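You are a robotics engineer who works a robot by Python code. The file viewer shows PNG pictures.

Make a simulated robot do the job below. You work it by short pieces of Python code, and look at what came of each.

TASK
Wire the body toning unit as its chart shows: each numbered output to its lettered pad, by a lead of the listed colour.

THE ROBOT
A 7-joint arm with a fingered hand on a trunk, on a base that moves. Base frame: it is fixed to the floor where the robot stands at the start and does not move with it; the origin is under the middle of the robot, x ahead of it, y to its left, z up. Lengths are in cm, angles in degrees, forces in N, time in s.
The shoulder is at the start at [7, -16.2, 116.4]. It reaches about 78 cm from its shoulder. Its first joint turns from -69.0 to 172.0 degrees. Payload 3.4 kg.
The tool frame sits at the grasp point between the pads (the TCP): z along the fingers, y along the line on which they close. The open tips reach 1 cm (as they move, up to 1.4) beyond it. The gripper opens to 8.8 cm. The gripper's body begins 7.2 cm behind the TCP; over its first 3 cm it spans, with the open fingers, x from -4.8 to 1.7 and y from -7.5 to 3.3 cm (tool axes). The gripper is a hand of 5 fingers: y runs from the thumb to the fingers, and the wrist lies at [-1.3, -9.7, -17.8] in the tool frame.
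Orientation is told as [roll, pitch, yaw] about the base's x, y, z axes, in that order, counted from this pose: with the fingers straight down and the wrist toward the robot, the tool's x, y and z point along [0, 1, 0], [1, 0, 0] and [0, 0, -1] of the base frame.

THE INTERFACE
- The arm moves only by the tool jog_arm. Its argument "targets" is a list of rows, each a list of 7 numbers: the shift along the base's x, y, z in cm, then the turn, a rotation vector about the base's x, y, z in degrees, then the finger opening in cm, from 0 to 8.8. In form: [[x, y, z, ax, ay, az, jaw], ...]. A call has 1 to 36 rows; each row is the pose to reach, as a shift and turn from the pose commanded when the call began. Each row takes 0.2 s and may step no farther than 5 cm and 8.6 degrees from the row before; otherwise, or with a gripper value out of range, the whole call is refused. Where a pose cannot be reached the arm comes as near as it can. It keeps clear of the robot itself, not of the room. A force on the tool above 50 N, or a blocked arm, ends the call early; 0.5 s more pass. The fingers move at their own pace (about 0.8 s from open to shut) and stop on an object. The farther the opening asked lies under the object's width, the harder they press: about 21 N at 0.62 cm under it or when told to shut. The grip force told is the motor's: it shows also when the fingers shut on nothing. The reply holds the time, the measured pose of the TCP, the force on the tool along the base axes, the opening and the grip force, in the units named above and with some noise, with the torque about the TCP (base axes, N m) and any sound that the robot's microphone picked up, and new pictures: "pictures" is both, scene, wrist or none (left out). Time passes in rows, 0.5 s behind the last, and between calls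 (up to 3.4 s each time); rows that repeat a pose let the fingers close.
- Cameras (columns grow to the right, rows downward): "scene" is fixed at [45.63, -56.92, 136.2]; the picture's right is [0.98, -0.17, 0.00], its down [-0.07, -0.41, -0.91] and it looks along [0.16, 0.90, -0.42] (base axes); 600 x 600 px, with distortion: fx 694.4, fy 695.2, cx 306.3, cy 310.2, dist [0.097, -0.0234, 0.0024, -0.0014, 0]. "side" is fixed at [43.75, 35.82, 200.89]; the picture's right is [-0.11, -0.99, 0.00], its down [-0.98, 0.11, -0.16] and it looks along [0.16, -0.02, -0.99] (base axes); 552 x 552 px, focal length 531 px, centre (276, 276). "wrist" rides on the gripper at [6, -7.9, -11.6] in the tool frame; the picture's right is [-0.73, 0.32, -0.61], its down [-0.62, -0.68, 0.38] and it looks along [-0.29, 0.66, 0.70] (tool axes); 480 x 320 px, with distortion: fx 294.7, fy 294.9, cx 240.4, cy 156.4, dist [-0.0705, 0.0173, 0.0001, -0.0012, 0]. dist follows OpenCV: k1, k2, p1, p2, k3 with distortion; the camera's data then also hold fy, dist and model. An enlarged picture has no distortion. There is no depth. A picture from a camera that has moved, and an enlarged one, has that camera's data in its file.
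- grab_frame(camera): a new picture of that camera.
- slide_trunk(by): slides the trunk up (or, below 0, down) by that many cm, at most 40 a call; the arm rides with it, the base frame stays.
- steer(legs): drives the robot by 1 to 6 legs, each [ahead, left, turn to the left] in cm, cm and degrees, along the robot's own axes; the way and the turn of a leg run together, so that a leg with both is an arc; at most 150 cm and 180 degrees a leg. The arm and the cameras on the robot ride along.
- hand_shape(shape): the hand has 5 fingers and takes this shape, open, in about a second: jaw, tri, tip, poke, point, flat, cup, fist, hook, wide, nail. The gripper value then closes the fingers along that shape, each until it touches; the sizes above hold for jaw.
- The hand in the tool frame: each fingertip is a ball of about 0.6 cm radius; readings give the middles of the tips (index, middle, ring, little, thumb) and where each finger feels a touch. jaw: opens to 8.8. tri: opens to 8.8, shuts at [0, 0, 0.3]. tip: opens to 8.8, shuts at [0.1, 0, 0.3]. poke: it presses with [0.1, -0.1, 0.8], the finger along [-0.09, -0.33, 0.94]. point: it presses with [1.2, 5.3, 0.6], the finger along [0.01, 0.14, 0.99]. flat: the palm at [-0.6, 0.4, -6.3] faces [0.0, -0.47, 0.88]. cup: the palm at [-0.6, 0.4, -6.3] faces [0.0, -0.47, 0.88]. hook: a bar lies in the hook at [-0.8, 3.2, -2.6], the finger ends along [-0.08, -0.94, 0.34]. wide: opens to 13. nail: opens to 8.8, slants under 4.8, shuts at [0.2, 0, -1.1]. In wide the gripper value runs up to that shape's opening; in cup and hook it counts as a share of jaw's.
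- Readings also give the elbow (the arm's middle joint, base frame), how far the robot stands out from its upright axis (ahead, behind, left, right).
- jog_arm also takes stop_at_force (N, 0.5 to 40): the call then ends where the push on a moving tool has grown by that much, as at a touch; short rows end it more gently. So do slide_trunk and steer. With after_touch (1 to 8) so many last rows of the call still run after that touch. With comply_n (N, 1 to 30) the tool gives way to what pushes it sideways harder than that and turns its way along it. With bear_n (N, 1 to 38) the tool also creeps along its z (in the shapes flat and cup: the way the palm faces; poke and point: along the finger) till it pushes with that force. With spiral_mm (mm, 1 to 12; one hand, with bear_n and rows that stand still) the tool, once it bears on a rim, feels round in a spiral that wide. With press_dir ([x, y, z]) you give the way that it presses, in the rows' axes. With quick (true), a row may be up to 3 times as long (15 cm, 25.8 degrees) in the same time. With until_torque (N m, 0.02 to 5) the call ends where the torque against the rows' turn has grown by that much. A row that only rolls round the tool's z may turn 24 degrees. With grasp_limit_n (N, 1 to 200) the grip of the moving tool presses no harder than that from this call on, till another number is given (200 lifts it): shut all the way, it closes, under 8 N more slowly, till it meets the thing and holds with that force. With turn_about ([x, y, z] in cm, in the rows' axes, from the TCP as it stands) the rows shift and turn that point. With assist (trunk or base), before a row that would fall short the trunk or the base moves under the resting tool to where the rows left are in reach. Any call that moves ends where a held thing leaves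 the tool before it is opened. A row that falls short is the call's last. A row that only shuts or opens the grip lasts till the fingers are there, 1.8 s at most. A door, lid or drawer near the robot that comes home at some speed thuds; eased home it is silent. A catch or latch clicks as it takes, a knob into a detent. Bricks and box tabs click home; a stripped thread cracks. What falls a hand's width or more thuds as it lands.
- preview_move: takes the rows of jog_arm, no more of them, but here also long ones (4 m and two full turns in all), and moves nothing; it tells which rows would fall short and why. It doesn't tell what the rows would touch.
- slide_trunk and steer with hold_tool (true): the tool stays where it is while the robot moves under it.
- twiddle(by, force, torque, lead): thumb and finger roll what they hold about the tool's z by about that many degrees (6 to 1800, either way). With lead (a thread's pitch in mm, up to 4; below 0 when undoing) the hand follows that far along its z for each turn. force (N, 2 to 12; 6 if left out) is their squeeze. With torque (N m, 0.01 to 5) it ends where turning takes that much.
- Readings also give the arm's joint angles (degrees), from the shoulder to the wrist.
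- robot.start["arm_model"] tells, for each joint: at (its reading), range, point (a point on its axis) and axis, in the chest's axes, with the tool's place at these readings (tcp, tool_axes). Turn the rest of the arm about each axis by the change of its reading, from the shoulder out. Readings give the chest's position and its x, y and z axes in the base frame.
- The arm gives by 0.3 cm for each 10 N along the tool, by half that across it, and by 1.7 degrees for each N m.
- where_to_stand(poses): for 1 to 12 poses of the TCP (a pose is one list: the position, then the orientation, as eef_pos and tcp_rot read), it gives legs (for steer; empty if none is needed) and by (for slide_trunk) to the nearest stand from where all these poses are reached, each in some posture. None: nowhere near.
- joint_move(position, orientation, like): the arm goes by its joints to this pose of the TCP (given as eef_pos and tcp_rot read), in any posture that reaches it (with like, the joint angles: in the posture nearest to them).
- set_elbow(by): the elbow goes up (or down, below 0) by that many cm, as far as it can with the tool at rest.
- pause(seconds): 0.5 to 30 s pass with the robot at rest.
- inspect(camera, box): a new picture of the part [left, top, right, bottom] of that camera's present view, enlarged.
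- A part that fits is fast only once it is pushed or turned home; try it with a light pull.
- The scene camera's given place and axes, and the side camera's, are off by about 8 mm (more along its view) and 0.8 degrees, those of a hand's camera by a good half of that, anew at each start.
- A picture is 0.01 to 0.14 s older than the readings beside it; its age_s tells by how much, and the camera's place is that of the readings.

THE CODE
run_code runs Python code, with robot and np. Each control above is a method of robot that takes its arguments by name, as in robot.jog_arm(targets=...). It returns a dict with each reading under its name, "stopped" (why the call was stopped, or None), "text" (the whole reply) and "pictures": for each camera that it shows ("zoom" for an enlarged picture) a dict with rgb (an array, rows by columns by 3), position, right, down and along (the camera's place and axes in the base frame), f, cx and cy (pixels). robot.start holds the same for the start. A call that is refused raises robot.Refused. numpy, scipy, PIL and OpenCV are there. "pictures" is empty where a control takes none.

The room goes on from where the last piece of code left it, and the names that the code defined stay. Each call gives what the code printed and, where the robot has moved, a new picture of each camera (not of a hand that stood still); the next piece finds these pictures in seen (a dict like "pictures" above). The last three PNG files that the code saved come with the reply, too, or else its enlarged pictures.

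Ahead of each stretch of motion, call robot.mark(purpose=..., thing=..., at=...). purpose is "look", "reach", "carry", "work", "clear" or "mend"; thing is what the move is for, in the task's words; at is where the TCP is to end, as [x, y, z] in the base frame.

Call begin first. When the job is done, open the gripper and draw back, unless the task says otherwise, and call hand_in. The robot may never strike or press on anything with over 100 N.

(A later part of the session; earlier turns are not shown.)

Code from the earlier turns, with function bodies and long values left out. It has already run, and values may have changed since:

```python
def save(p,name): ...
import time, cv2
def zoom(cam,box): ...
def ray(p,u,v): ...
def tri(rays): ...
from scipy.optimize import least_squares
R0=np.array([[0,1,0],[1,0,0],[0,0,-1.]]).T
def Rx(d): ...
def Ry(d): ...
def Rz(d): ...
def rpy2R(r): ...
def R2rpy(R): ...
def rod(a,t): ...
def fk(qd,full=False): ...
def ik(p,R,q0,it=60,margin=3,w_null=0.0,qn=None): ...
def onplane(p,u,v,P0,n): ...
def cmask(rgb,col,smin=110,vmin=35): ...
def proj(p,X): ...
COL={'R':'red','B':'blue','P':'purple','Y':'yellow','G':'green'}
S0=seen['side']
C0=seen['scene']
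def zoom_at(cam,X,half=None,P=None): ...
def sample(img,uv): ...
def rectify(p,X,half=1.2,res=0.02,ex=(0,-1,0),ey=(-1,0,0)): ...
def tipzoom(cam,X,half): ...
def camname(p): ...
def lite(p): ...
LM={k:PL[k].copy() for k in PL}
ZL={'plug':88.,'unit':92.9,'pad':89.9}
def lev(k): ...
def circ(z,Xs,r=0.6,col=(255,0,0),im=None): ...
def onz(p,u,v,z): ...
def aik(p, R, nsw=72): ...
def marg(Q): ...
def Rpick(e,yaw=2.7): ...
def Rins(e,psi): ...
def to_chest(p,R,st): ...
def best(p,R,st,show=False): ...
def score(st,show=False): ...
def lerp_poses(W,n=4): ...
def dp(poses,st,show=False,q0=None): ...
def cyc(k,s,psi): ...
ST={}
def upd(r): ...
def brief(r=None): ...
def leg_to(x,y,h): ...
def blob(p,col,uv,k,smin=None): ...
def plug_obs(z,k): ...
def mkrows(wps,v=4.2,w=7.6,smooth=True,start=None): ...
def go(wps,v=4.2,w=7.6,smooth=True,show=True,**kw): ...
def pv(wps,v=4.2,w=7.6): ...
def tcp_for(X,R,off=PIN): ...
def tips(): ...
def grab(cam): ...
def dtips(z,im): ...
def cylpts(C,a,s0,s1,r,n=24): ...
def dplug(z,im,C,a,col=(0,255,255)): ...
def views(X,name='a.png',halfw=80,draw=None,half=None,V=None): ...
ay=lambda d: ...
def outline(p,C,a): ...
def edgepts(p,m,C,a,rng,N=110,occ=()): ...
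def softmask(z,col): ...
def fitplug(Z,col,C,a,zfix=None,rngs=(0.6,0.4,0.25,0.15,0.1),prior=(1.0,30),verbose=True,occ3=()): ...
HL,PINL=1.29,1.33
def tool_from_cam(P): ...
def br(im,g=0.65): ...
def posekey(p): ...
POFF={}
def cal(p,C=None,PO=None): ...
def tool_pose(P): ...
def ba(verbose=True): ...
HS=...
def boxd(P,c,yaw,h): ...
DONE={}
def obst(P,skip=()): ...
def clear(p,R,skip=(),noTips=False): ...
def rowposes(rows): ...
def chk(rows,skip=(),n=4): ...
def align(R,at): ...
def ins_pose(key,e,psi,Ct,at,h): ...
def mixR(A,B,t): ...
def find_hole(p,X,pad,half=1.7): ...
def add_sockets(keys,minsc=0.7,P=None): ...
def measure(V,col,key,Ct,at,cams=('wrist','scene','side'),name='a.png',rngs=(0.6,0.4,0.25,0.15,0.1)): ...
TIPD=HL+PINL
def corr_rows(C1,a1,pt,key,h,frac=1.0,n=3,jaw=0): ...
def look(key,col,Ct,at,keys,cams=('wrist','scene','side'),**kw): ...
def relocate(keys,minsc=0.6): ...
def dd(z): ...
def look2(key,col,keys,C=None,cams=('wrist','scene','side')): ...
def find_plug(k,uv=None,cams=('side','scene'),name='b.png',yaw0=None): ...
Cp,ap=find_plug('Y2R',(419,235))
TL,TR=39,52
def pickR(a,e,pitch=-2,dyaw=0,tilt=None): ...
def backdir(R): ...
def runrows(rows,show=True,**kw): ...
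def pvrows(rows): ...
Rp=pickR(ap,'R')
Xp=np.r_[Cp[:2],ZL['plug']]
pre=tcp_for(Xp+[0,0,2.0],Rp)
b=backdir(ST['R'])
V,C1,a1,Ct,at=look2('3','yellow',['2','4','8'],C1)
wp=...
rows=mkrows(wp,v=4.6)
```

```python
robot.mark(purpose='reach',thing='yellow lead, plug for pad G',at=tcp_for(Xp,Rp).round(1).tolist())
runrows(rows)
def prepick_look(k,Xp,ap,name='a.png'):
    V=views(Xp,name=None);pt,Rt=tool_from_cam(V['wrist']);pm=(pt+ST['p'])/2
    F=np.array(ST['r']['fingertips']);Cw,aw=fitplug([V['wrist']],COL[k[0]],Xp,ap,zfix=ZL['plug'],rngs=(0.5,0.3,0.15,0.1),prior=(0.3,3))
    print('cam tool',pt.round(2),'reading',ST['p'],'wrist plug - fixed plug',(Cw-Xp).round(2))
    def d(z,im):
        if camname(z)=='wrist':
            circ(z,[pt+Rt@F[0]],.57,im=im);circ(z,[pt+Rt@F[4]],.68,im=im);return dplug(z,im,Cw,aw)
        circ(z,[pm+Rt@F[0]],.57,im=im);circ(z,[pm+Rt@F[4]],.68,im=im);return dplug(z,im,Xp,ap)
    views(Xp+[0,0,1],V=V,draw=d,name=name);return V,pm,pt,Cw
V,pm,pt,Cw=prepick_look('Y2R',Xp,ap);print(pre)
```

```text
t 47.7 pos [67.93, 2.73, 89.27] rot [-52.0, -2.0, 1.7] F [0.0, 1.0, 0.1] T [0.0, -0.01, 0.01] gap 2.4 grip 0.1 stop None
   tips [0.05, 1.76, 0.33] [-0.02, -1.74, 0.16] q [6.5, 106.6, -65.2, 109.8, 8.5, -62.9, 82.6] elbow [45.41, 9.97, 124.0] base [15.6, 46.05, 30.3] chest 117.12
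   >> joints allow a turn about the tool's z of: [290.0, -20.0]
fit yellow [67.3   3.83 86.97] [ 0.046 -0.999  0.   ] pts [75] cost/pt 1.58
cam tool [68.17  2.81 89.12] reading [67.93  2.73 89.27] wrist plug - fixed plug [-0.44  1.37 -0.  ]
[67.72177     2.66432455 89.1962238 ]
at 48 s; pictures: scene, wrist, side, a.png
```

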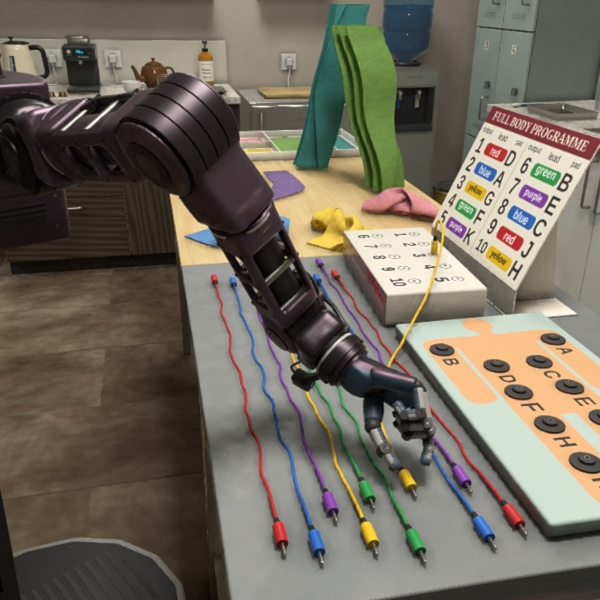

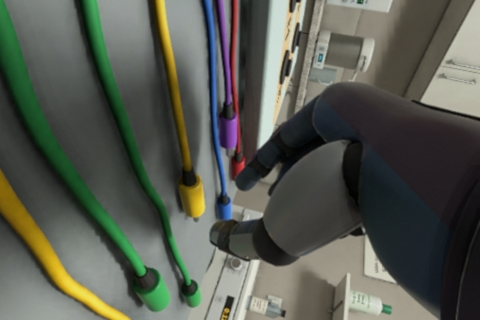

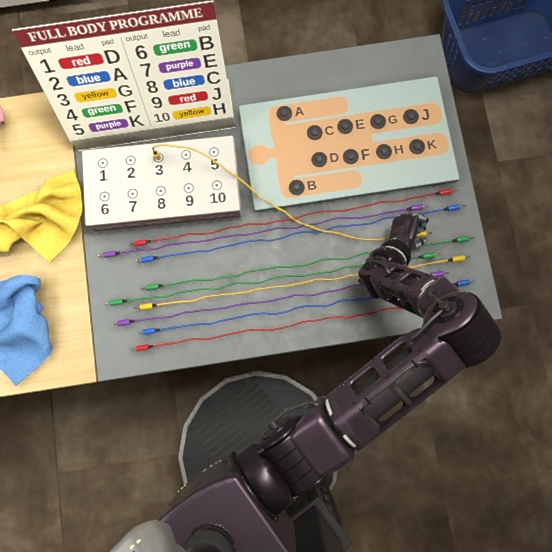

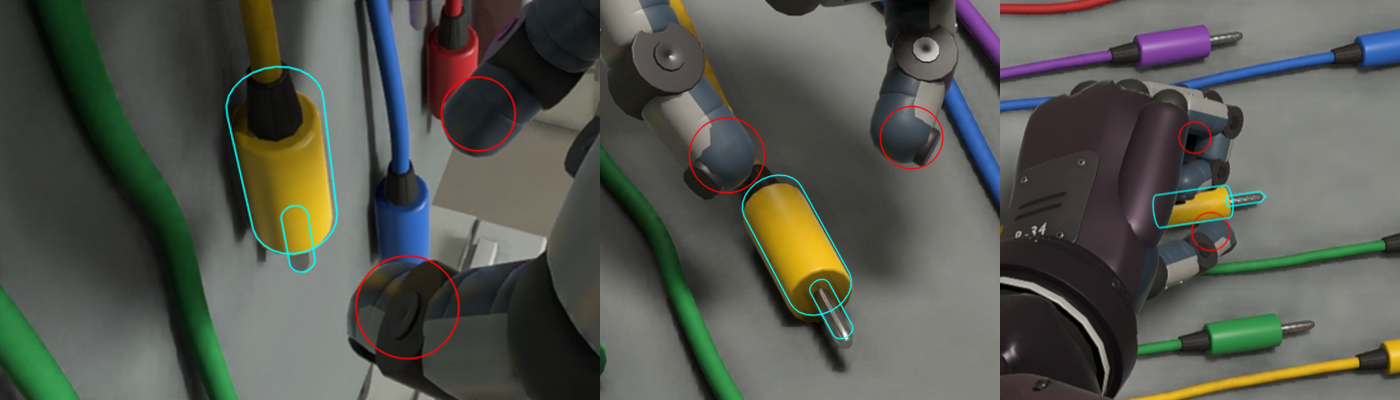

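```python
def descend(dx,dy,h,jaw=None,F=3.5,extra=0.6):
    jaw=ST['jaw'] if jaw is None else jaw
    n=max(1,int(np.ceil((h-0.4)/0.45)));rows=[[dx*min(1,2*i/n),dy*min(1,2*i/n),-(h-0.4)*i/n,0,0,0,jaw] for i in range(1,n+1)]
    rows+=[[dx,dy,-(h-0.4)-0.1*i,0,0,0,jaw] for i in range(1,int((0.4+extra)/0.1)+1)]
    return runrows(rows,stop_at_force=F)
def pinch(lim=6):return runrows([[0,0,0,0,0,0,0]]*2,grasp_limit_n=lim)
r=descend(-0.25,-0.1,2.2)
ok=r['stopped'] is not None and abs(r['eef_pos'][2]-87.05)<0.4
if ok:pinch()
V=views(Xp,draw=dtips)
```

```text
t 50.8 pos [67.62, 2.73, 87.03] rot [-52.0, -2.0, 1.7] F [-0.7, 1.4, 3.9] T [-0.01, 0.06, 0.01] gap 2.01 grip 0.1 stop stopped in row 13: the force on the tool changed by as much as was asked; the commanded pose now lies on the row's line, as far along as the tool got
   tips [0.05, 1.76, 0.33] [-0.09, -1.82, 0.27] q [6.0, 103.0, -66.1, 107.5, 6.4, -63.8, 83.7] elbow [45.57, 9.45, 121.64] base [15.6, 46.05, 30.3] chest 117.03
   >> joints allow a turn about the tool's z of: [20.0, -130.0]
   >> stopped in row 13: the force on the tool changed by as much as was asked; the commanded pose now lies on the row's line, as far along as the tool got
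t 52.1 pos [67.66, 2.7, 86.94] rot [-51.9, -2.1, 1.7] F [0.3, -0.8, 1.4] T [0.05, 0.01, -0.03] gap 0.55 grip 5.1 stop None
   tips [0.15, 0.95, 0.42] [-0.2, -0.94, 0.24] q [6.0, 103.0, -66.1, 107.4, 6.2, -63.8, 83.8] elbow [45.57, 9.45, 121.64] base [15.6, 46.05, 30.3] chest 117.03
   >> mean force: [-0.87, 0.35, 2.36]
   >> touch: [[-0.03, 0.61, 0.3], -, -, -, [-0.15, -0.62, 0.26]]
   >> joints allow a turn about the tool's z of: [20.0, -130.0]
at 52 s; pictures: scene, wrist, side, a.png
```

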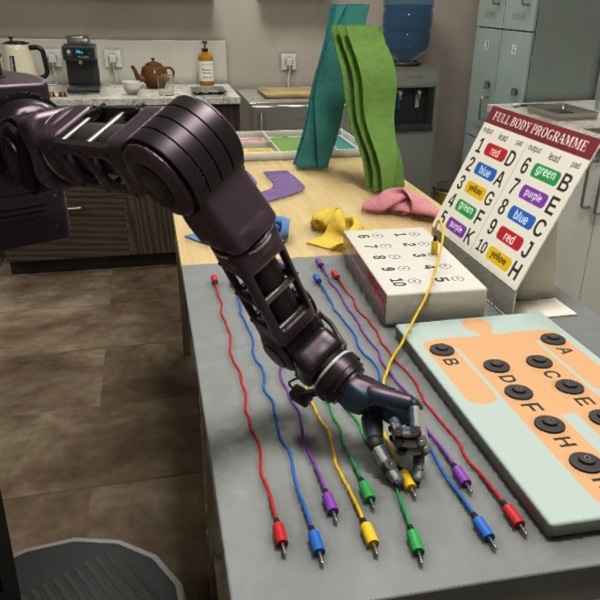

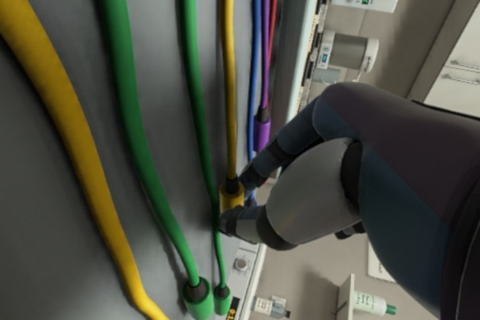

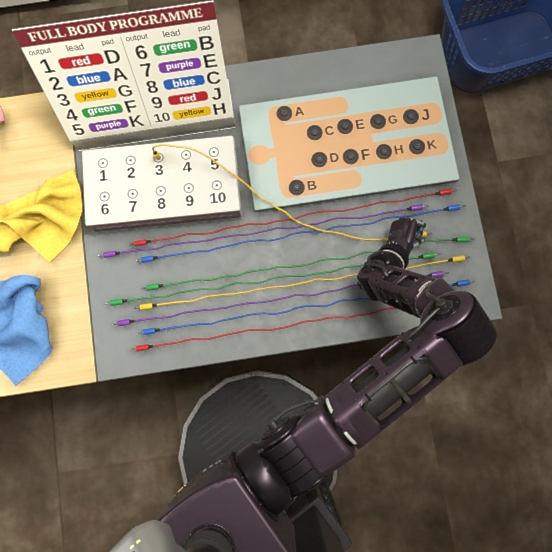

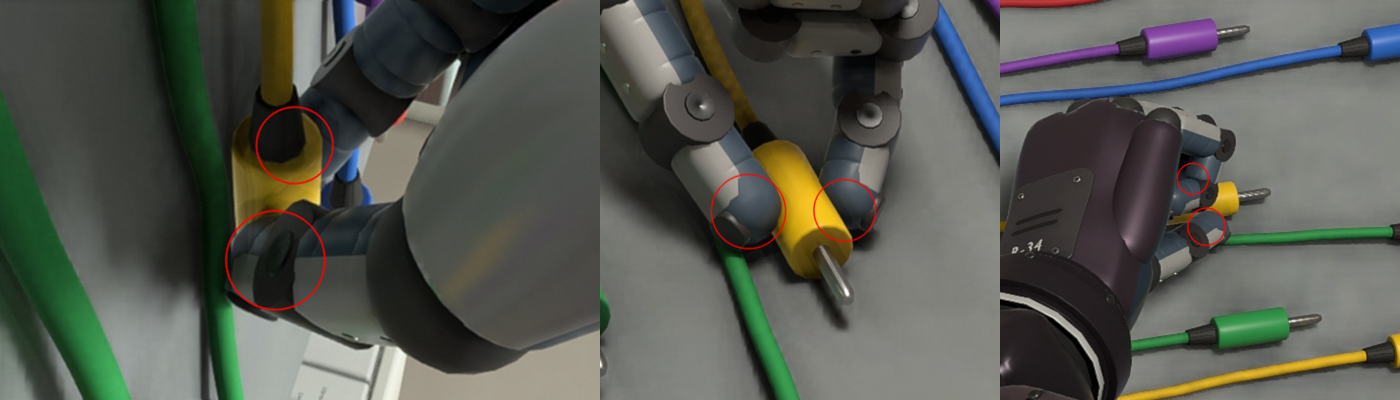

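```python
robot.mark(purpose='carry',thing='yellow lead, plug for pad G',at=(LM['SG']+[0,0,1.6]).round(1).tolist())
def lift(h=5):return runrows([[0,0,z,0,0,0,0] for z in np.array([0.1,0.26,0.46,0.7,1.0])*h])
def inhand(col,a0,cams=('wrist','scene','side'),name='a.png',off=0.0):
    F=np.array(ST['r']['fingertips']);M=(F[0]+F[4])/2;X=ST['p']+ST['R']@M
    V=views(X,name=None);z=V['wrist'];k0=posekey(z);POFF.pop(k0,None);pt,Rt=tool_from_cam(z);POFF[k0]=np.r_[(ST['p']-pt)/2,0,0,0]
    for it in range(2):
        pt,Rt=tool_pose(z);C,a=fitplug([V[c] for c in cams],col,pt+Rt@M+a0*off if it==0 else C,a0 if it==0 else a,prior=(0.3,10),verbose=it==1,rngs=(0.5,0.3,0.15) if it==0 else (0.15,0.1))
        Cw,aw=fitplug([z],col,C,a,prior=(0.05,0.5),rngs=(0.2,0.1),verbose=False)
        if it==0:POFF[k0][:3]+=C-Cw
    Ct,at=Rt.T@(C-pt),Rt.T@a;d=Ct-M;n=np.cross([0,1,0],at);n*=np.sign(n[2])
    print('in hand',Ct.round(2),at.round(3),'phi',np.degrees(np.arctan2(at[0],at[2])).round(1),'along',round(d@at,2),'out',round(d@n,2),'span',np.linalg.norm(F[0]-F[4]).round(2))
    def dr(z,im):
        circ(z,[pt+Rt@F[0]],.57,im=im);circ(z,[pt+Rt@F[4]],.68,im=im);return dplug(z,im,C,a)
    views(X,V=V,draw=dr,name=name);return Ct,at
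lift(4)
Ct,at=inhand('yellow',ap)
```

```text
t 53.7 pos [67.57, 2.67, 91.01] rot [-51.9, -2.1, 1.7] F [0.4, 0.3, 0.1] T [0.0, -0.05, 0.03] gap 0.55 grip 5.9 stop None
   tips [0.15, 0.95, 0.42] [-0.05, -0.95, 0.32] q [7.3, 110.1, -65.5, 112.3, 9.8, -62.1, 82.6] elbow [44.92, 9.85, 125.68] base [15.6, 46.05, 30.3] chest 117.1
   >> touch: [[0.0, 0.7, 0.3], -, -, -, [-0.11, -0.64, 0.3]]
   >> joints allow a turn about the tool's z of: [20.0, -150.0]
fit yellow [67.69  2.5  90.83] [ 0.04  -0.997  0.06 ] pts [52, 78, 47] cost/pt 0.8
in hand [ 0.1  -0.    0.39] [-0.661  0.01   0.75 ] phi -41.4 along -0.02 out 0.05 span 1.91
at 54 s; pictures: scene, wrist, side, a.png
```

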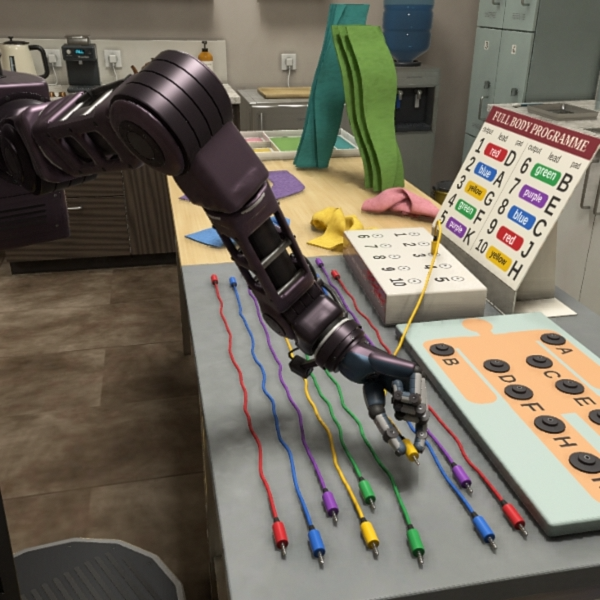

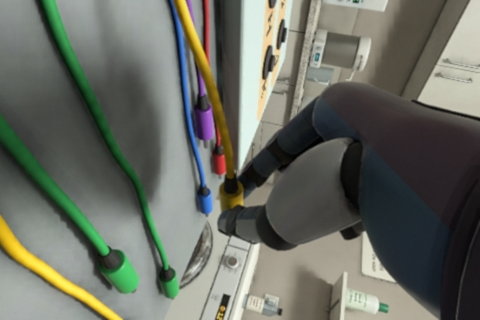

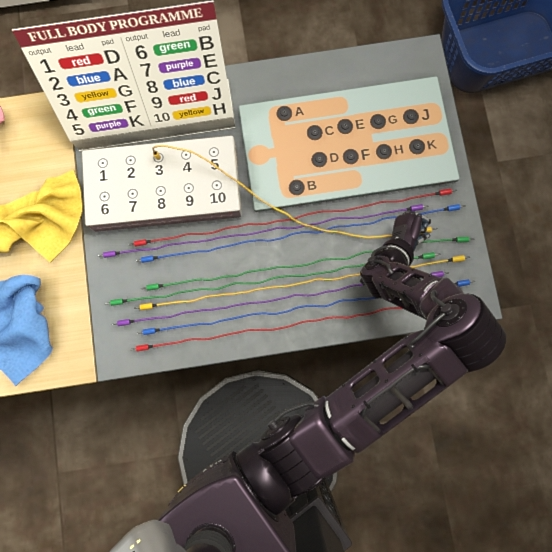

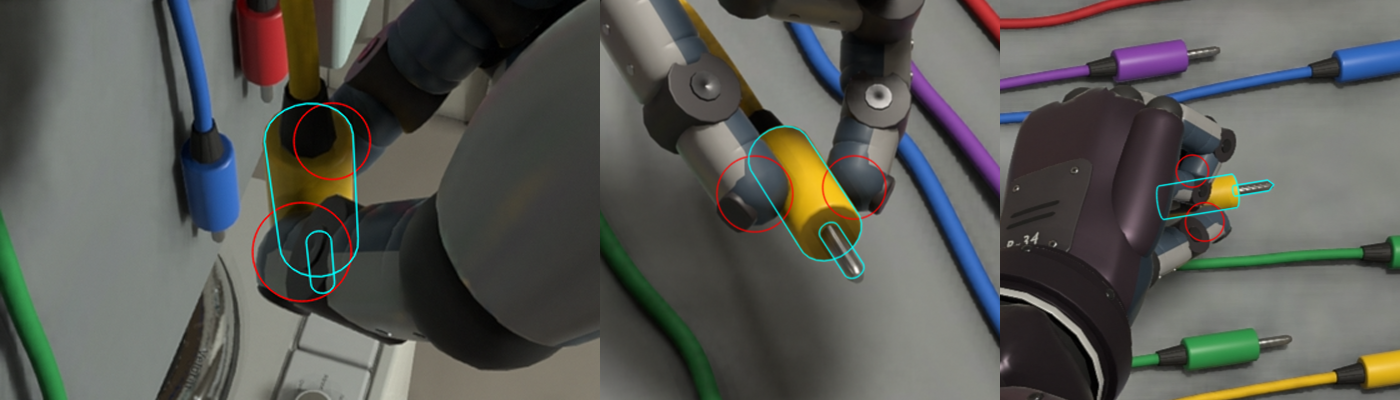

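```python
ba()
LINKS=[('iTip','iDIP'),('iDIP','iPIP'),('iPIP','iMCP'),('mPIP','mDIP'),('rPIP','rDIP'),('lPIP','lDIP'),('lPIP','lMCP'),('tTip','tIP'),('tIP','tMCP'),('tMCP','then'),('then','pa2'),('pa1','pa2'),('pa2','iMCP'),('pa1','lMCP'),('lMCP','iMCP'),('pa1','pa3'),('pa2','pa4'),('pa4','wr1'),('wr1','wr2'),('cam','camb')]
HS2=dict(HS);HS2.update(iTip=(0.1,0.95,0.35,.57),tTip=(0.05,-1.0,0.3,.68),iDIP=(0.3,1.9,-1.0,.7),tIP=(0.3,-2.0,-1.4,.8),mT=(-0.71,-0.25,-3.6,.58),rT=(-2.1,-.75,-4.2,.56),lT=(-3.1,-.85,-4.7,.5),mM=(-0.7,2.7,-6.3,.8),rM=(-2.3,2.4,-6.5,.8))
LINKS+=[('mDIP','mT'),('rDIP','rT'),('lDIP','lT'),('mPIP','mM'),('rPIP','rM')]
DS=np.array([np.array(HS2[a])*(1-t)+np.array(HS2[b])*t for a,b in LINKS for t in np.linspace(0,1,6)])
def vis(X,cam,p,R):
    o=cal(S0 if cam=='side' else C0)['position'];d=(o-X)/np.linalg.norm(o-X);Q=p+DS[:,:3]@R.T-X;s=np.maximum(Q@d,0)
    return round(float((np.linalg.norm(Q-s[:,None]*d,axis=1)-DS[:,3]).min()),2)
def survey(key,e,psis,k,Ct,at,h=0.5):
    stn=(ST['base'][0],ST['base'][1],ST['base'][2],ST['r']['chest position'][2])
    for a in psis:
        p,R=ins_pose(key,e,a,Ct,at,h);tip=LM['S'+key]+[0,0,h]
        print(a,'margin',round(dp(cyc(k,key,a),stn)),'scene tip/base',vis(tip,'scene',p,R),vis(tip+[0,0,1.3],'scene',p,R),'side tip/top',vis(tip,'side',p,R),vis(tip+[0,0,4],'side',p,R),clear(p-[0,0,h+1.4],R,skip=(key,),noTips=True)[:2])
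print(LM['SG'],proj(cal(C0),LM['SG']),proj(cal(C0),LM['SG']+[0,0,1.5]),proj(cal(C0),LM['SG']+[0,0,4]))
survey('G','R',range(-110,11,10),'Y2R',Ct,at)
```

```text
scene [-0.01  0.47  0.2   0.06  0.22 -0.51] side [-0.18 -0.07  0.01  0.03 -0.46  0.21] wrist [ 0.01  0.38 -0.44 -0.03 -0.22  0.37] 
{'plug': 86.92, 'unit': 92.23, 'pad': 89.16} sd z [0.07 0.06 0.07] sd xy [0.1  0.07] cost 43.0
    [74.34, 58.63, 97.22] [ 0.   -0.01 -0.08  0.    0.01 -0.  ]
    [74.48, 58.51, 96.33] [ 0.04 -0.02  0.05 -0.   -0.01 -0.  ]
    [74.51, 58.35, 96.8] [-0.    0.02 -0.   -0.    0.   -0.  ]
    [74.51, 58.37, 98.72] [ 0.03 -0.04 -0.02 -0.   -0.    0.01]
    [74.61, 58.54, 96.87] [-0.14  0.07  0.05  0.   -0.    0.01]
    [74.84, 58.48, 97.66] [-0.05 -0.04  0.05 -0.01 -0.01  0.  ]
    [74.89, 58.49, 97.13] [-0.03  0.04  0.03 -0.   -0.   -0.  ]
    [74.94, 58.57, 97.42] [-0.06 -0.06  0.    0.    0.01 -0.02]
   scene fix [-0.09 -0.16]
   side fix [ 0.12 -0.13]
   wrist fix [-0.12  0.08]
[94.27194827  8.3168432  89.16316219] [605.3731407  413.44124681] [607.6325404  402.80959467] [611.49809022 384.75736702]
-110 margin -99 scene tip/base 1.35 0.26 side tip/top -0.81 0.86 [(1.37, 'padH', 'lPIP'), (2.03, 'board', 'lPIP')]
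-100 margin -99 scene tip/base 1.18 0.35 side tip/top -0.78 0.86 [(1.27, 'padH', 'lPIP'), (2.03, 'board', 'lPIP')]
-90 margin 9 scene tip/base 0.9 -0.12 side tip/top -0.71 0.86 [(1.59, 'padH', 'lPIP'), (2.03, 'board', 'lPIP')]
-80 margin 19 scene tip/base 0.49 -0.12 side tip/top -0.52 0.86 [(1.82, 'padH', 'lDIP'), (2.03, 'board', 'lPIP')]
-70 margin 24 scene tip/base -0.05 -0.29 side tip/top -0.45 0.86 [(2.03, 'board', 'lPIP'), (2.2, 'padH', 'lDIP')]
-60 margin 21 scene tip/base 0.11 -0.51 side tip/top -0.77 0.52 [(2.03, 'board', 'lPIP'), (2.81, 'padH', 'lDIP')]
-50 margin -99 scene tip/base -0.56 -0.7 side tip/top -1.2 0.32 [(2.03, 'board', 'lPIP'), (2.9, 'padJ', 'rPIP')]
-40 margin -99 scene tip/base -0.4 -0.58 side tip/top -0.43 0.86 [(2.03, 'board', 'lPIP'), (2.5, 'padJ', 'rPIP')]
-30 margin -99 scene tip/base -0.01 -0.33 side tip/top -0.3 0.86 [(2.01, 'padJ', 'lPIP'), (2.03, 'board', 'lPIP')]
-20 margin -99 scene tip/base 0.79 0.04 side tip/top -0.21 0.86 [(1.53, 'padJ', 'lPIP'), (2.03, 'board', 'lPIP')]
-10 margin -99 scene tip/base 1.5 0.63 side tip/top -0.07 0.86 [(1.43, 'padJ', 'lPIP'), (2.03, 'board', 'lPIP')]
0 margin -99 scene tip/base 1.02 0.15 side tip/top 0.09 0.86 [(1.74, 'padJ', 'lPIP'), (2.03, 'board', 'lPIP')]
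10 margin -99 scene tip/base 1.4 0.39 side tip/top 0.26 0.86 [(1.99, 'padJ', 'lDIP'), (2.03, 'board', 'lPIP')]
at 54 s; pictures: none, as the robot has not moved
```

```python
ph,Rh=ins_pose('G','R',-80,Ct,at,1.2);ph=ph+[-3.1,0.3,0]
wp=[(np.array([73,4,96.0]),mixR(ST['R'],Rh,0.25),0),(ph+[-3,-0.5,3],mixR(ST['R'],Rh,0.9),0),(ph,Rh,0,1.5)]
rows=mkrows(wp,v=3,w=7);c=chk(rows)
if c>0.5 and pvrows(rows):
    runrows(rows)
    V=views(ph+[0,0,-1.5],draw=dtips)
```

```text
clearance [(3.96, 'padH', 'lDIP', 18), (4.14, 'padG', 'iTip', 18), (4.26, 'board', 'tTip', 18), (4.84, 'table', 'tTip', 0)]
19 rows ok
t 58.5 pos [90.89, 8.52, 93.16] rot [41.2, 0.6, -79.9] F [-0.1, 0.5, -1.0] T [-0.01, 0.03, 0.03] gap 0.55 grip 5.7 stop None
   tips [0.15, 0.95, 0.42] [-0.21, -1.02, 0.16] q [35.2, 75.9, -40.8, 61.1, 32.2, -52.2, 127.2] elbow [50.92, 13.96, 110.83] base [15.6, 46.05, 30.3] chest 117.09
   >> touch: [[0.0, 0.68, 0.37], -, -, -, [-0.19, -0.61, 0.29]]
   >> joints allow a turn about the tool's z of: [40.0, -50.0]
at 59 s; pictures: scene, wrist, side, a.png
```

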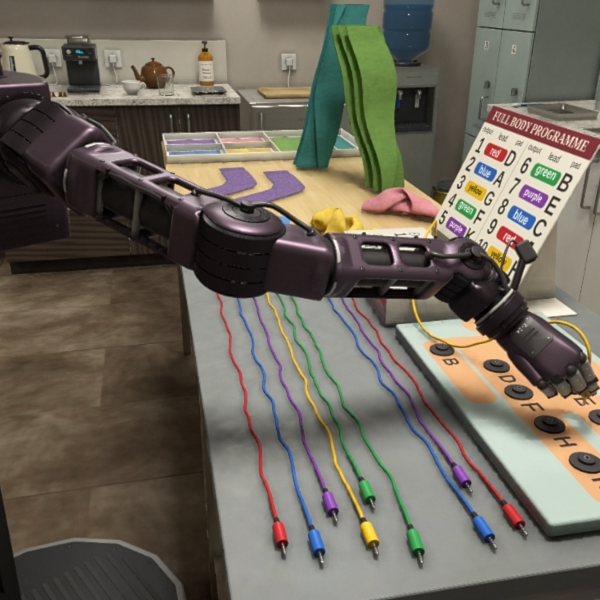

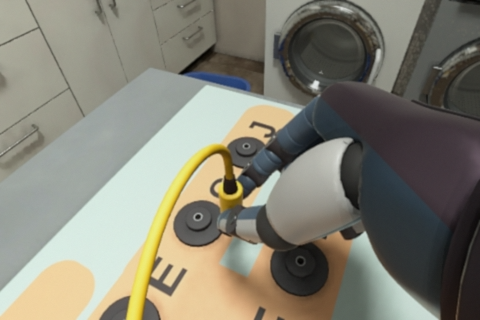

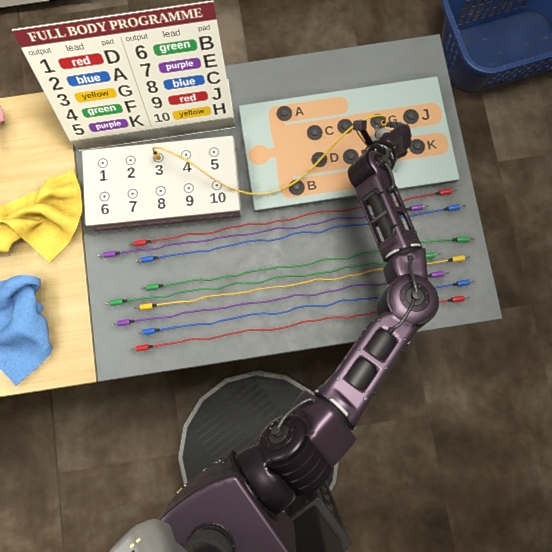

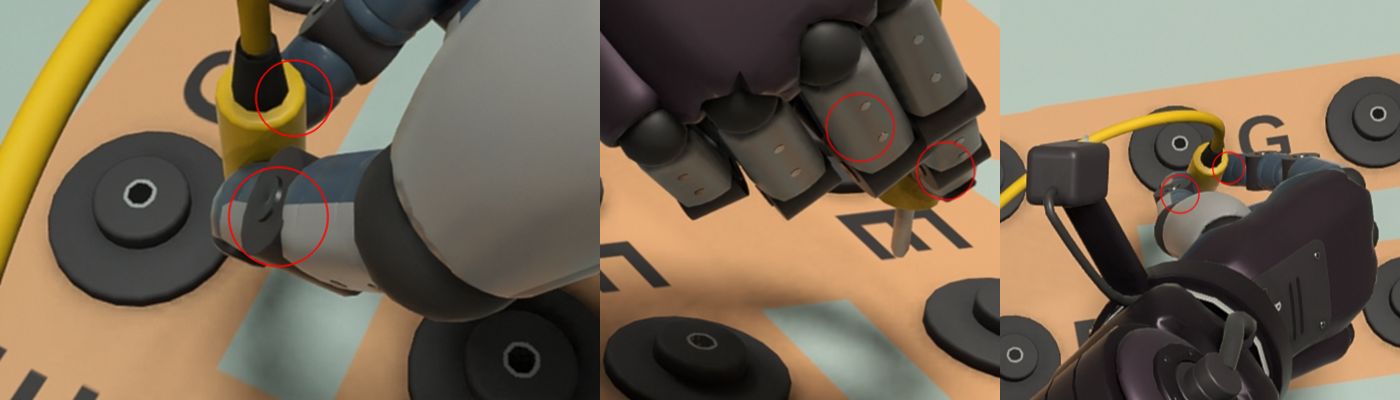

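```python
def find_pin(z,C,a,rng=0.45,rb=0.25):
    p=cal(z);B=proj(p,C+a*HL);T=proj(p,C+a*TIPD);sc=p['f']/((C+a*2-p['position'])@p['along'])
    L=np.linalg.norm(T-B);e=(T-B)/L;n=np.array([-e[1],e[0]]);w=0.185*sc
    im=cv2.GaussianBlur(np.sqrt(z['rgb'].astype(np.float32)),(0,0),max(0.7,sc/60))
    gx=cv2.Sobel(im,cv2.CV_32F,1,0);gy=cv2.Sobel(im,cv2.CV_32F,0,1)
    Gn=np.sqrt(np.linalg.norm(gx*n[0]+gy*n[1],axis=2)).astype(np.float32);Ge=np.sqrt(np.linalg.norm(gx*e[0]+gy*e[1],axis=2)).astype(np.float32)
    def smp(G,P):
        s=P.shape[:-1];P=P.reshape(-1,s[-1],2).astype(np.float32);return cv2.remap(G,P[...,0],P[...,1],cv2.INTER_LINEAR).reshape(s)
    ob=np.arange(-rb,rb+1e-6,0.02)*sc;ot=np.arange(-rng,rng+1e-6,0.015)*sc;t=np.linspace(0.25,0.75,14)
    P=B+e*(t*L)[None,None,:,None]+n*(ob[:,None,None]*(1-t)+ot[None,:,None]*t)[...,None]
    s1=smp(Gn,P+n*w).mean(2);s2=smp(Gn,P-n*w).mean(2);out=(smp(Gn,P+n*w*1.7).mean(2)+smp(Gn,P-n*w*1.7).mean(2))/2
    S=(s1+s2)/2+0.5*np.minimum(s1,s2)-0.6*out-0.3*((ob[:,None]-ot[None])/sc/0.5)**2
    i,j=np.unravel_index(S.argmax(),S.shape);b2=B+n*ob[i];t2=T+n*ot[j];e2=(t2-b2)/np.linalg.norm(t2-b2)
    oa=np.arange(-0.35,0.35,0.015)*sc;tt=t2+e2*oa[:,None]
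    sa=smp(Ge,tt[:,None]+n*(np.array([-.3,0,.3])*w)[None,:,None]).mean(1)
    for sg in(-1,1):sa=sa+0.5*(smp(Gn,tt[:,None]-e2*(np.array([1.2,1.8,2.4])*w)[None,:,None]+n*sg*w*0.95).mean(1)-smp(Gn,tt[:,None]+e2*(np.array([0.3,.9,1.5])*w)[None,:,None]+n*sg*w*0.95).mean(1))
    k=sa.argmax();return dict(base=b2+(t2-b2)*0.3,mid=b2+(t2-b2)*0.7,tip=tt[k],score=float(S.max()),sc=sc)
def fitplug2(Z,col,C,a,pins={},rngs=(0.4,0.25,0.15,0.1),prior=(0.3,15),pinch=None,sig_view=0.03):
    # Z: dict of zooms; pins: {cam: dict(base,mid,tip)} image points on the pin
    C0=C=np.array(C,float);a0=a=np.array(a,float)/np.linalg.norm(a);cams=list(Z);Ps=[cal(Z[c]) for c in cams];Ms=[softmask(Z[c],col) for c in cams];sh=np.zeros(3)
    for rng in rngs:
        E=[edgepts(p,m,C+(sh if c=='wrist' else 0),a,rng) for c,p,m in zip(cams,Ps,Ms)]
        u=np.cross(a,[0.3,0.5,0.8]);u/=np.linalg.norm(u);v=np.cross(a,u)
        def un(x):
            b=a+x[3]*u+x[4]*v;return C+x[:3],b/np.linalg.norm(b),x[5:8]
        def res(x):
            c0,b,s3=un(x);o=[]
            for cam,p,(q,sc) in zip(cams,Ps,E):
                c=c0+(s3 if cam=='wrist' else 0)
                if len(q):
                    h,e,L,n=outline(p,c,b);d=((q[:,None]-h[None])*n[None]).sum(2).max(1)/sc
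                    s=max(rng/5,0.025);o.append(0.45*np.where(d<0,-np.sqrt(np.log1p((d/s)**2)),np.sqrt(np.log1p((d/s)**2))*1.3))
                if cam in pins:
                    pn=pins[cam];B=proj(p,c+b*HL);T=proj(p,c+b*TIPD);e=(T-B)/np.linalg.norm(T-B);n=np.array([-e[1],e[0]])
                    o.append(np.array([(pn[k]-B)@n/sc/0.015 for k in('base','mid') if k in pn]))
                    if 'tip' in pn:o.append(np.array([(pn['tip']-T)@e/sc/0.05,(pn['tip']-T)@n/sc/0.03]))
            o+=[(c0-C0)/prior[0],(b-a0)/np.radians(prior[1]),s3/sig_view]
            return np.concatenate(o)
        s=least_squares(res,np.r_[np.zeros(5),sh],x_scale=0.1,jac=lambda x:np.stack([(res(x+d)-res(x-d))/4e-3 for d in np.eye(8)*2e-3],1),max_nfev=15)
        C,a,sh=un(s.x)
    Cov=np.linalg.inv(s.jac.T@s.jac)[:5,:5];J=np.c_[np.eye(3),u*TIPD,v*TIPD];sd=np.sqrt(np.diag(J@Cov@J.T))
    print('fit pts',[len(q) for q,_ in E],'cost',round(s.cost,1),'wrist shift',sh.round(2),'tip sd',sd.round(3))
    return C,a,sh
def measure(V,col,key,Ct,at,cams=('wrist','scene','side'),pincams=(),name='a.png',manual=None,prior=(0.3,15),ctr=None):
    pt,Rt=tool_pose(V['wrist']);Z={c:V[c] for c in cams}
    C1,a1,sh=fitplug2(Z,col,pt+Rt@Ct,Rt@at,rngs=(0.5,0.3,0.15),prior=prior)
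    pins={c:find_pin(V[c],C1+(sh if c=='wrist' else 0),a1) for c in pincams};pins.update(manual or {})
    if pins:C1,a1,sh=fitplug2(Z,col,C1,a1,pins,rngs=(0.2,0.12,0.1),prior=prior)
    Ct,at=Rt.T@(C1+sh-pt),Rt.T@a1;S=LM['S'+key];d=C1+a1*TIPD-S
    F=np.array(ST['r']['fingertips']);M=(F[0]+F[4])/2;n=np.cross([0,1,0],at);n*=np.sign(n[2])
    print('tool',pt.round(2),'in hand',Ct.round(2),at.round(3),'phi',np.degrees(np.arctan2(at[0],at[2])).round(1),'along/out',round((Ct-M)@at,2),round((Ct-M)@n,2),'\n   tilt',np.degrees(np.arccos(-a1[2])).round(1),'TIP-hole',d.round(2),'centre-hole',(C1-S).round(2),{c:round(q.get('score',0),2) for c,q in pins.items()})
    def dr(z,im):
        c=camname(z);circ(z,[S],0.2,im=im);dplug(z,im,C1+(sh if c=='wrist' else 0),a1)
        for k in ('base','mid','tip'):
            if c in pins and k in pins[c]:cv2.circle(im,tuple(int(round(x)) for x in pins[c][k]),1,(255,0,255),-1)
        return im
    views(C1+a1*1.0,V=V,name=name,draw=dr)
    return C1,a1,Ct,at
def look(key,col,Ct,at,keys,**kw):
    V=views(ST['p']+ST['R']@(Ct+at*1.0),name=None);relocate(keys)
    return (V,)+measure(V,col,key,Ct,at,**kw)
V,C1,a1,Ct,at=look('G','yellow',Ct,at,['G','H','J'],pincams=('scene',))
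```

```text
G 0.83 [0.11 0.  ]; H 0.83 [ 0.16 -0.  ]; J 0.85 [ 0.11 -0.03]; 
wrist offset [-0.13 -0.02  0.07 -0.01  0.02  0.03] cost 1.2
fit pts [55, 20, 64] cost 8.4 wrist shift [-0.01  0.01 -0.01] tip sd [0.041 0.048 0.019]
fit pts [56, 21, 63] cost 11.3 wrist shift [-0.01  0.01 -0.  ] tip sd [0.021 0.031 0.017]
tool [90.88  8.5  93.3 ] in hand [ 0.19 -0.01  0.42] [-0.634  0.023  0.773] phi -39.3 along/out -0.04 0.25 
   tilt 2.1 TIP-hole [-2.87  0.23  1.27] centre-hole [-2.96  0.26  3.96] {'scene': 4.1}
at 59 s; pictures: a.png
```

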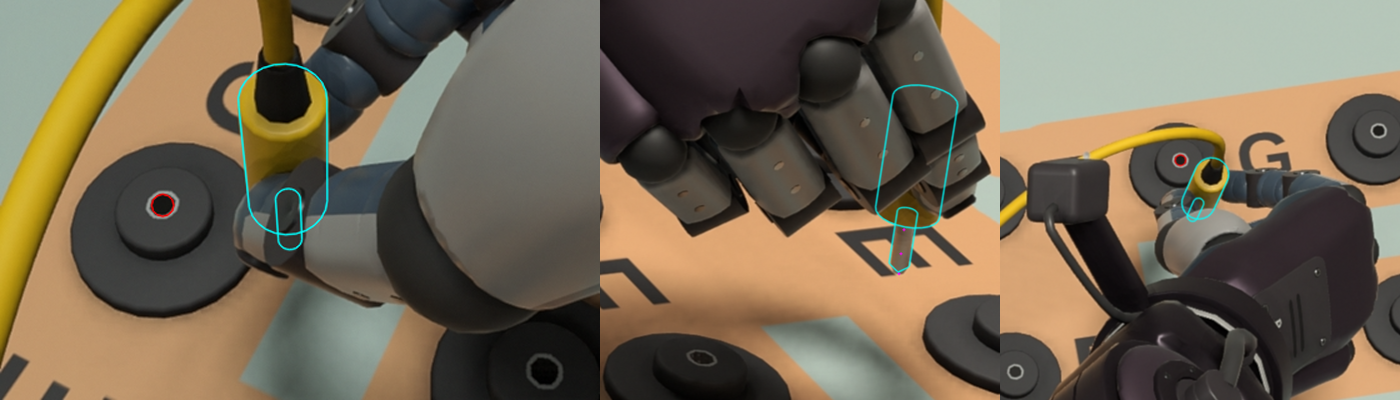

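```python
pt,Rt=tool_pose(V['wrist'])
rows=corr_rows(C1,a1,pt,'G',0.25,frac=0.0,n=4);rows.append(rows[-1]);runrows(rows)
Ct0,at0=Ct,at
V,C1,a1,Ct,at=look('G','yellow',Ct0,at0,['E','H','J','K','F'],cams=('wrist','side'),prior=(0.05,1.0))
pt,Rt=tool_pose(V['wrist']);print('with old in-hand pose',(pt+Rt@(Ct0+at0*TIPD)-LM['SG']).round(2))
```

```text
t 59.7 pos [93.71, 8.34, 92.13] rot [41.4, 0.6, -79.8] F [-0.1, 0.1, -0.5] T [0.01, 0.01, 0.03] gap 0.55 grip 5.9 stop None
   tips [0.11, 0.98, 0.33] [-0.21, -1.02, 0.16] q [45.1, 66.8, -40.3, 44.6, 29.4, -47.6, 116.2] elbow [53.49, 17.61, 109.07] base [15.6, 46.05, 30.3] chest 117.09
   >> touch: [[0.04, 0.75, 0.34], -, -, -, [-0.12, -0.56, 0.27]]
   >> joints allow a turn about the tool's z of: [20.0, -80.0]
H 0.83 [ 0.03 -0.01]; J 0.29 [ 1.27 -0.29]; K 0.29 [ 0.86 -0.32]; 
wrist offset [-0.02 -0.02  0.01 -0.    0.   -0.  ] cost 0.0
fit pts [55, 61] cost 8.0 wrist shift [-0.03 -0.01 -0.01] tip sd [0.052 0.049 0.041]
tool [93.74  8.19 92.28] in hand [ 0.18 -0.03  0.4 ] [-0.637  0.019  0.771] phi -39.6 along/out -0.02 0.28 
   tilt 1.8 TIP-hole [-0.03 -0.02  0.25] centre-hole [-0.11 -0.01  2.94] {}
with old in-hand pose [-0.02 -0.06  0.24]
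at 60 s; pictures: scene, wrist, side, a.png
```

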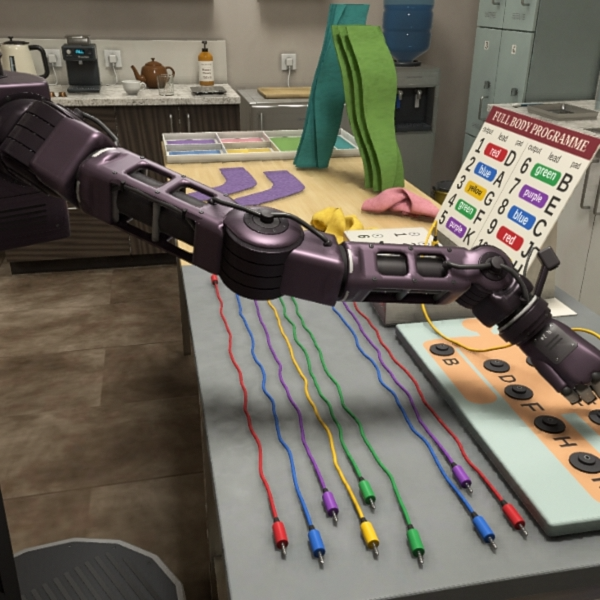

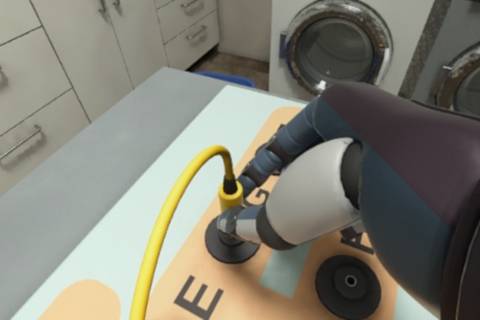

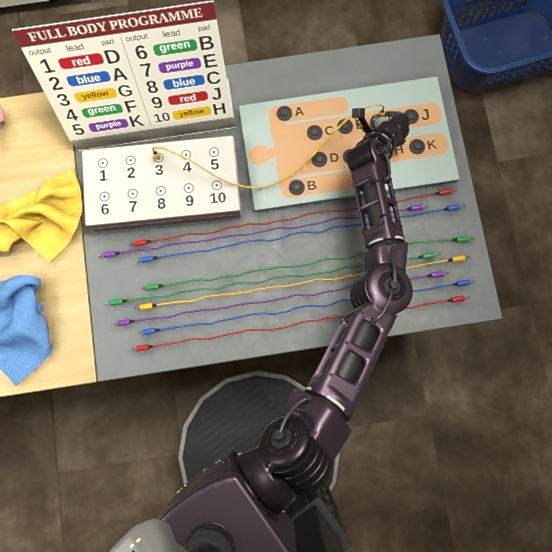

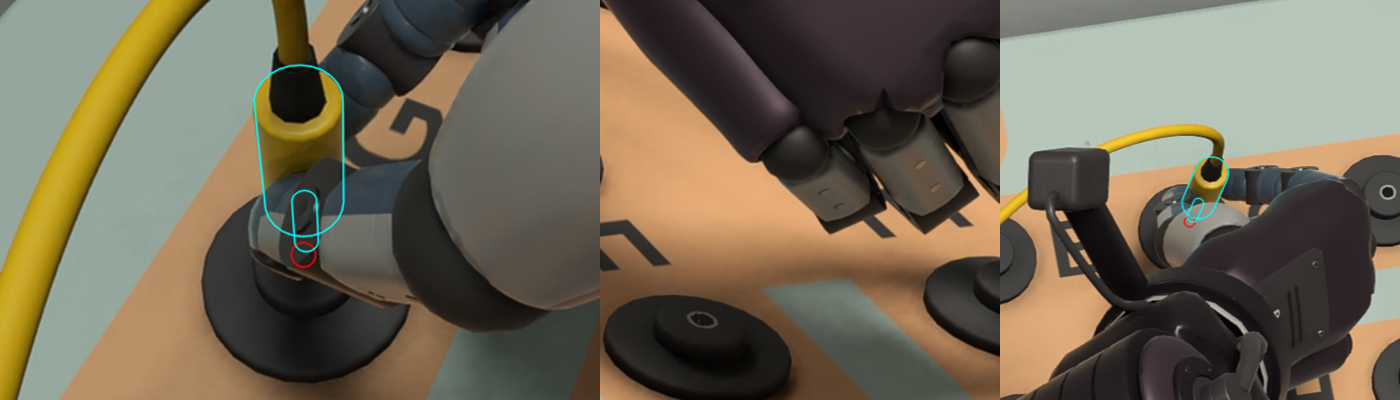

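```python
robot.mark(purpose='work',thing='yellow lead, plug into pad G',at=(ST['p']+[0,0,-1.6]).round(1).tolist())
def feed(dx,dy,depth,F=3.0,step=0.08,**kw):
    n=int(np.ceil(depth/step));return runrows([[dx,dy,0,0,0,0,0]]*(1 if abs(dx)+abs(dy)>0.06 else 0)+[[dx,dy,-depth*i/n,0,0,0,0] for i in range(1,n+1)],stop_at_force=F,**kw)
feed(0.02,0.02,0.9)
V,C1,a1,Ct,at=look('G','yellow',Ct,at,['H'],cams=('wrist','side'),prior=(0.15,4.0))
```

```text
t 62.3 pos [93.72, 8.34, 91.49] rot [41.4, 0.5, -79.8] F [-0.7, -0.2, 2.4] T [0.0, 0.0, -0.01] gap 0.57 grip 6.2 stop None
   tips [0.11, 0.98, 0.33] [-0.1, -0.91, 0.29] q [45.0, 65.6, -40.3, 42.8, 28.8, -46.3, 116.3] elbow [53.39, 17.78, 108.61] base [15.6, 46.05, 30.3] chest 117.1
   >> touch: [[0.05, 0.67, 0.3], -, -, -, [-0.05, -0.65, 0.37]]
   >> joints allow a turn about the tool's z of: [20.0, -70.0]
H 0.84 [ 0.05 -0.03]; 
wrist offset [-0.03 -0.04  0.02 -0.01  0.   -0.  ] cost 0.1
fit pts [57, 61] cost 9.9 wrist shift [-0.03  0.   -0.01] tip sd [0.12  0.106 0.078]
tool [93.79  8.27 91.49] in hand [ 0.25 -0.04  0.32] [-0.662  0.03   0.749] phi -41.5 along/out -0.15 0.19 
   tilt 1.3 TIP-hole [-0.07  0.   -0.42] centre-hole [-0.07  0.06  2.27] {}
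at 62 s; pictures: scene, wrist, side, a.png
```

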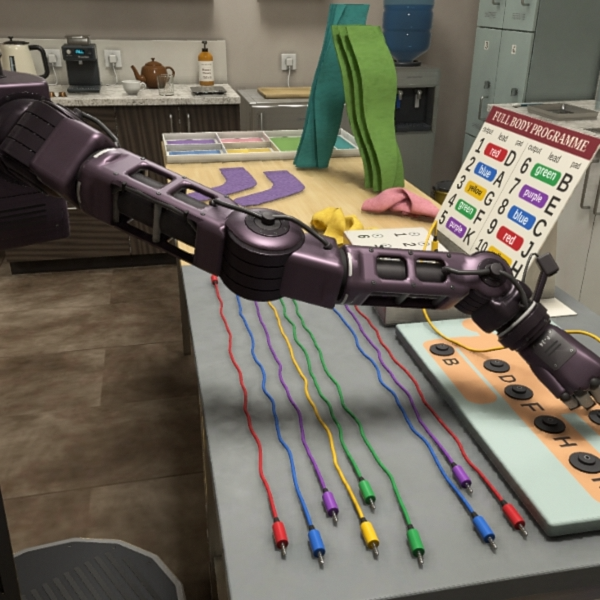

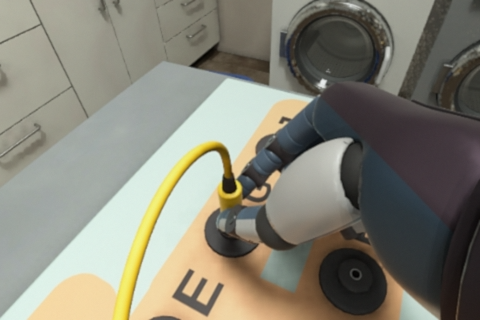

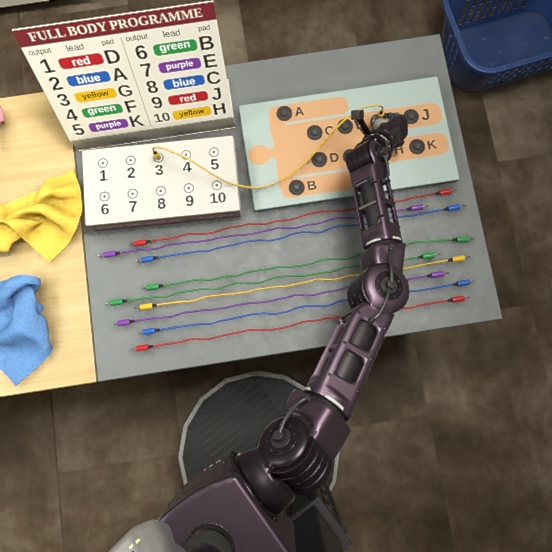

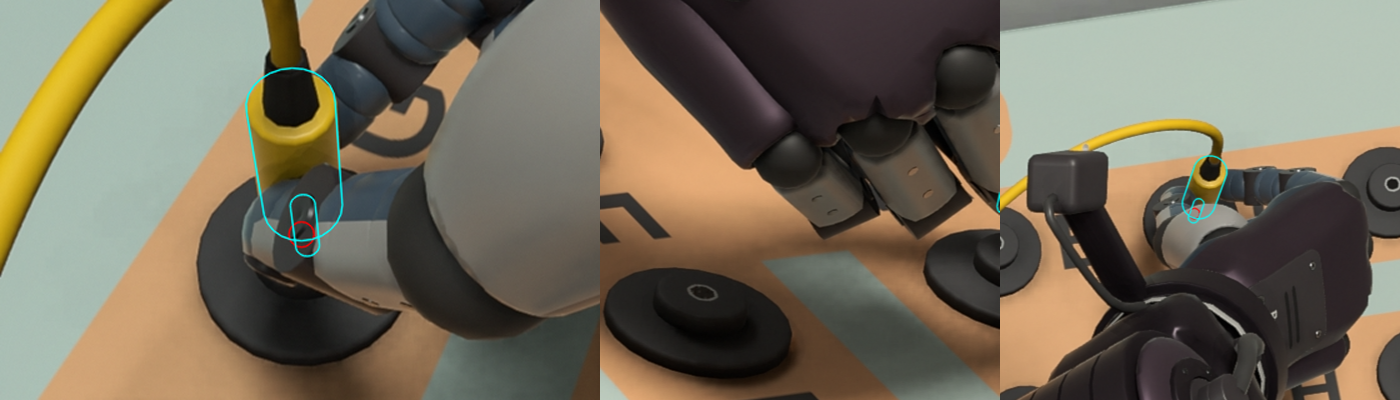

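```python
f=-backdir(ST['R'])*0.25
rows=[[f[0]*min(1,i/3),f[1]*min(1,i/3),-0.16*i,0,0,0,0] for i in range(1,11)]
runrows(rows,stop_at_force=10.0,grasp_limit_n=13)
V,C1,a1,Ct,at=look('G','yellow',Ct-at*0.2,at,['H'],cams=('wrist','side'),prior=(0.4,4.0))
```

```text
t 64.9 pos [93.79, 8.27, 90.27] rot [41.6, 0.5, -80.0] F [-2.0, -1.1, 10.9] T [-0.03, -0.06, 0.02] gap 0.53 grip 13.0 stop None
   tips [0.09, 0.91, 0.36] [-0.02, -1.0, 0.29] q [45.7, 63.3, -40.3, 38.2, 27.8, -43.4, 115.7] elbow [53.9, 18.82, 108.26] base [15.6, 46.05, 30.3] chest 117.13
   >> touch: [[0.11, 0.54, 0.3], -, -, -, [0.01, -0.56, 0.4]]
   >> joints allow a turn about the tool's z of: [10.0, -70.0]
   >> heard: snap
H 0.84 [0.16 0.03]; 
wrist offset [-0.13 -0.02  0.03 -0.    0.01 -0.01] cost 0.6
fit pts [59, 67] cost 9.1 wrist shift [-0.02  0.01 -0.01] tip sd [0.107 0.072 0.088]
tool [93.84  8.2  90.35] in hand [ 0.43 -0.05  0.16] [-0.665  0.05   0.745] phi -41.7 along/out -0.38 0.19 
   tilt 2.4 TIP-hole [ 0.02 -0.12 -1.32] centre-hole [ 0.   -0.01  1.36] {}
at 65 s; pictures: scene, wrist, side, a.png
```

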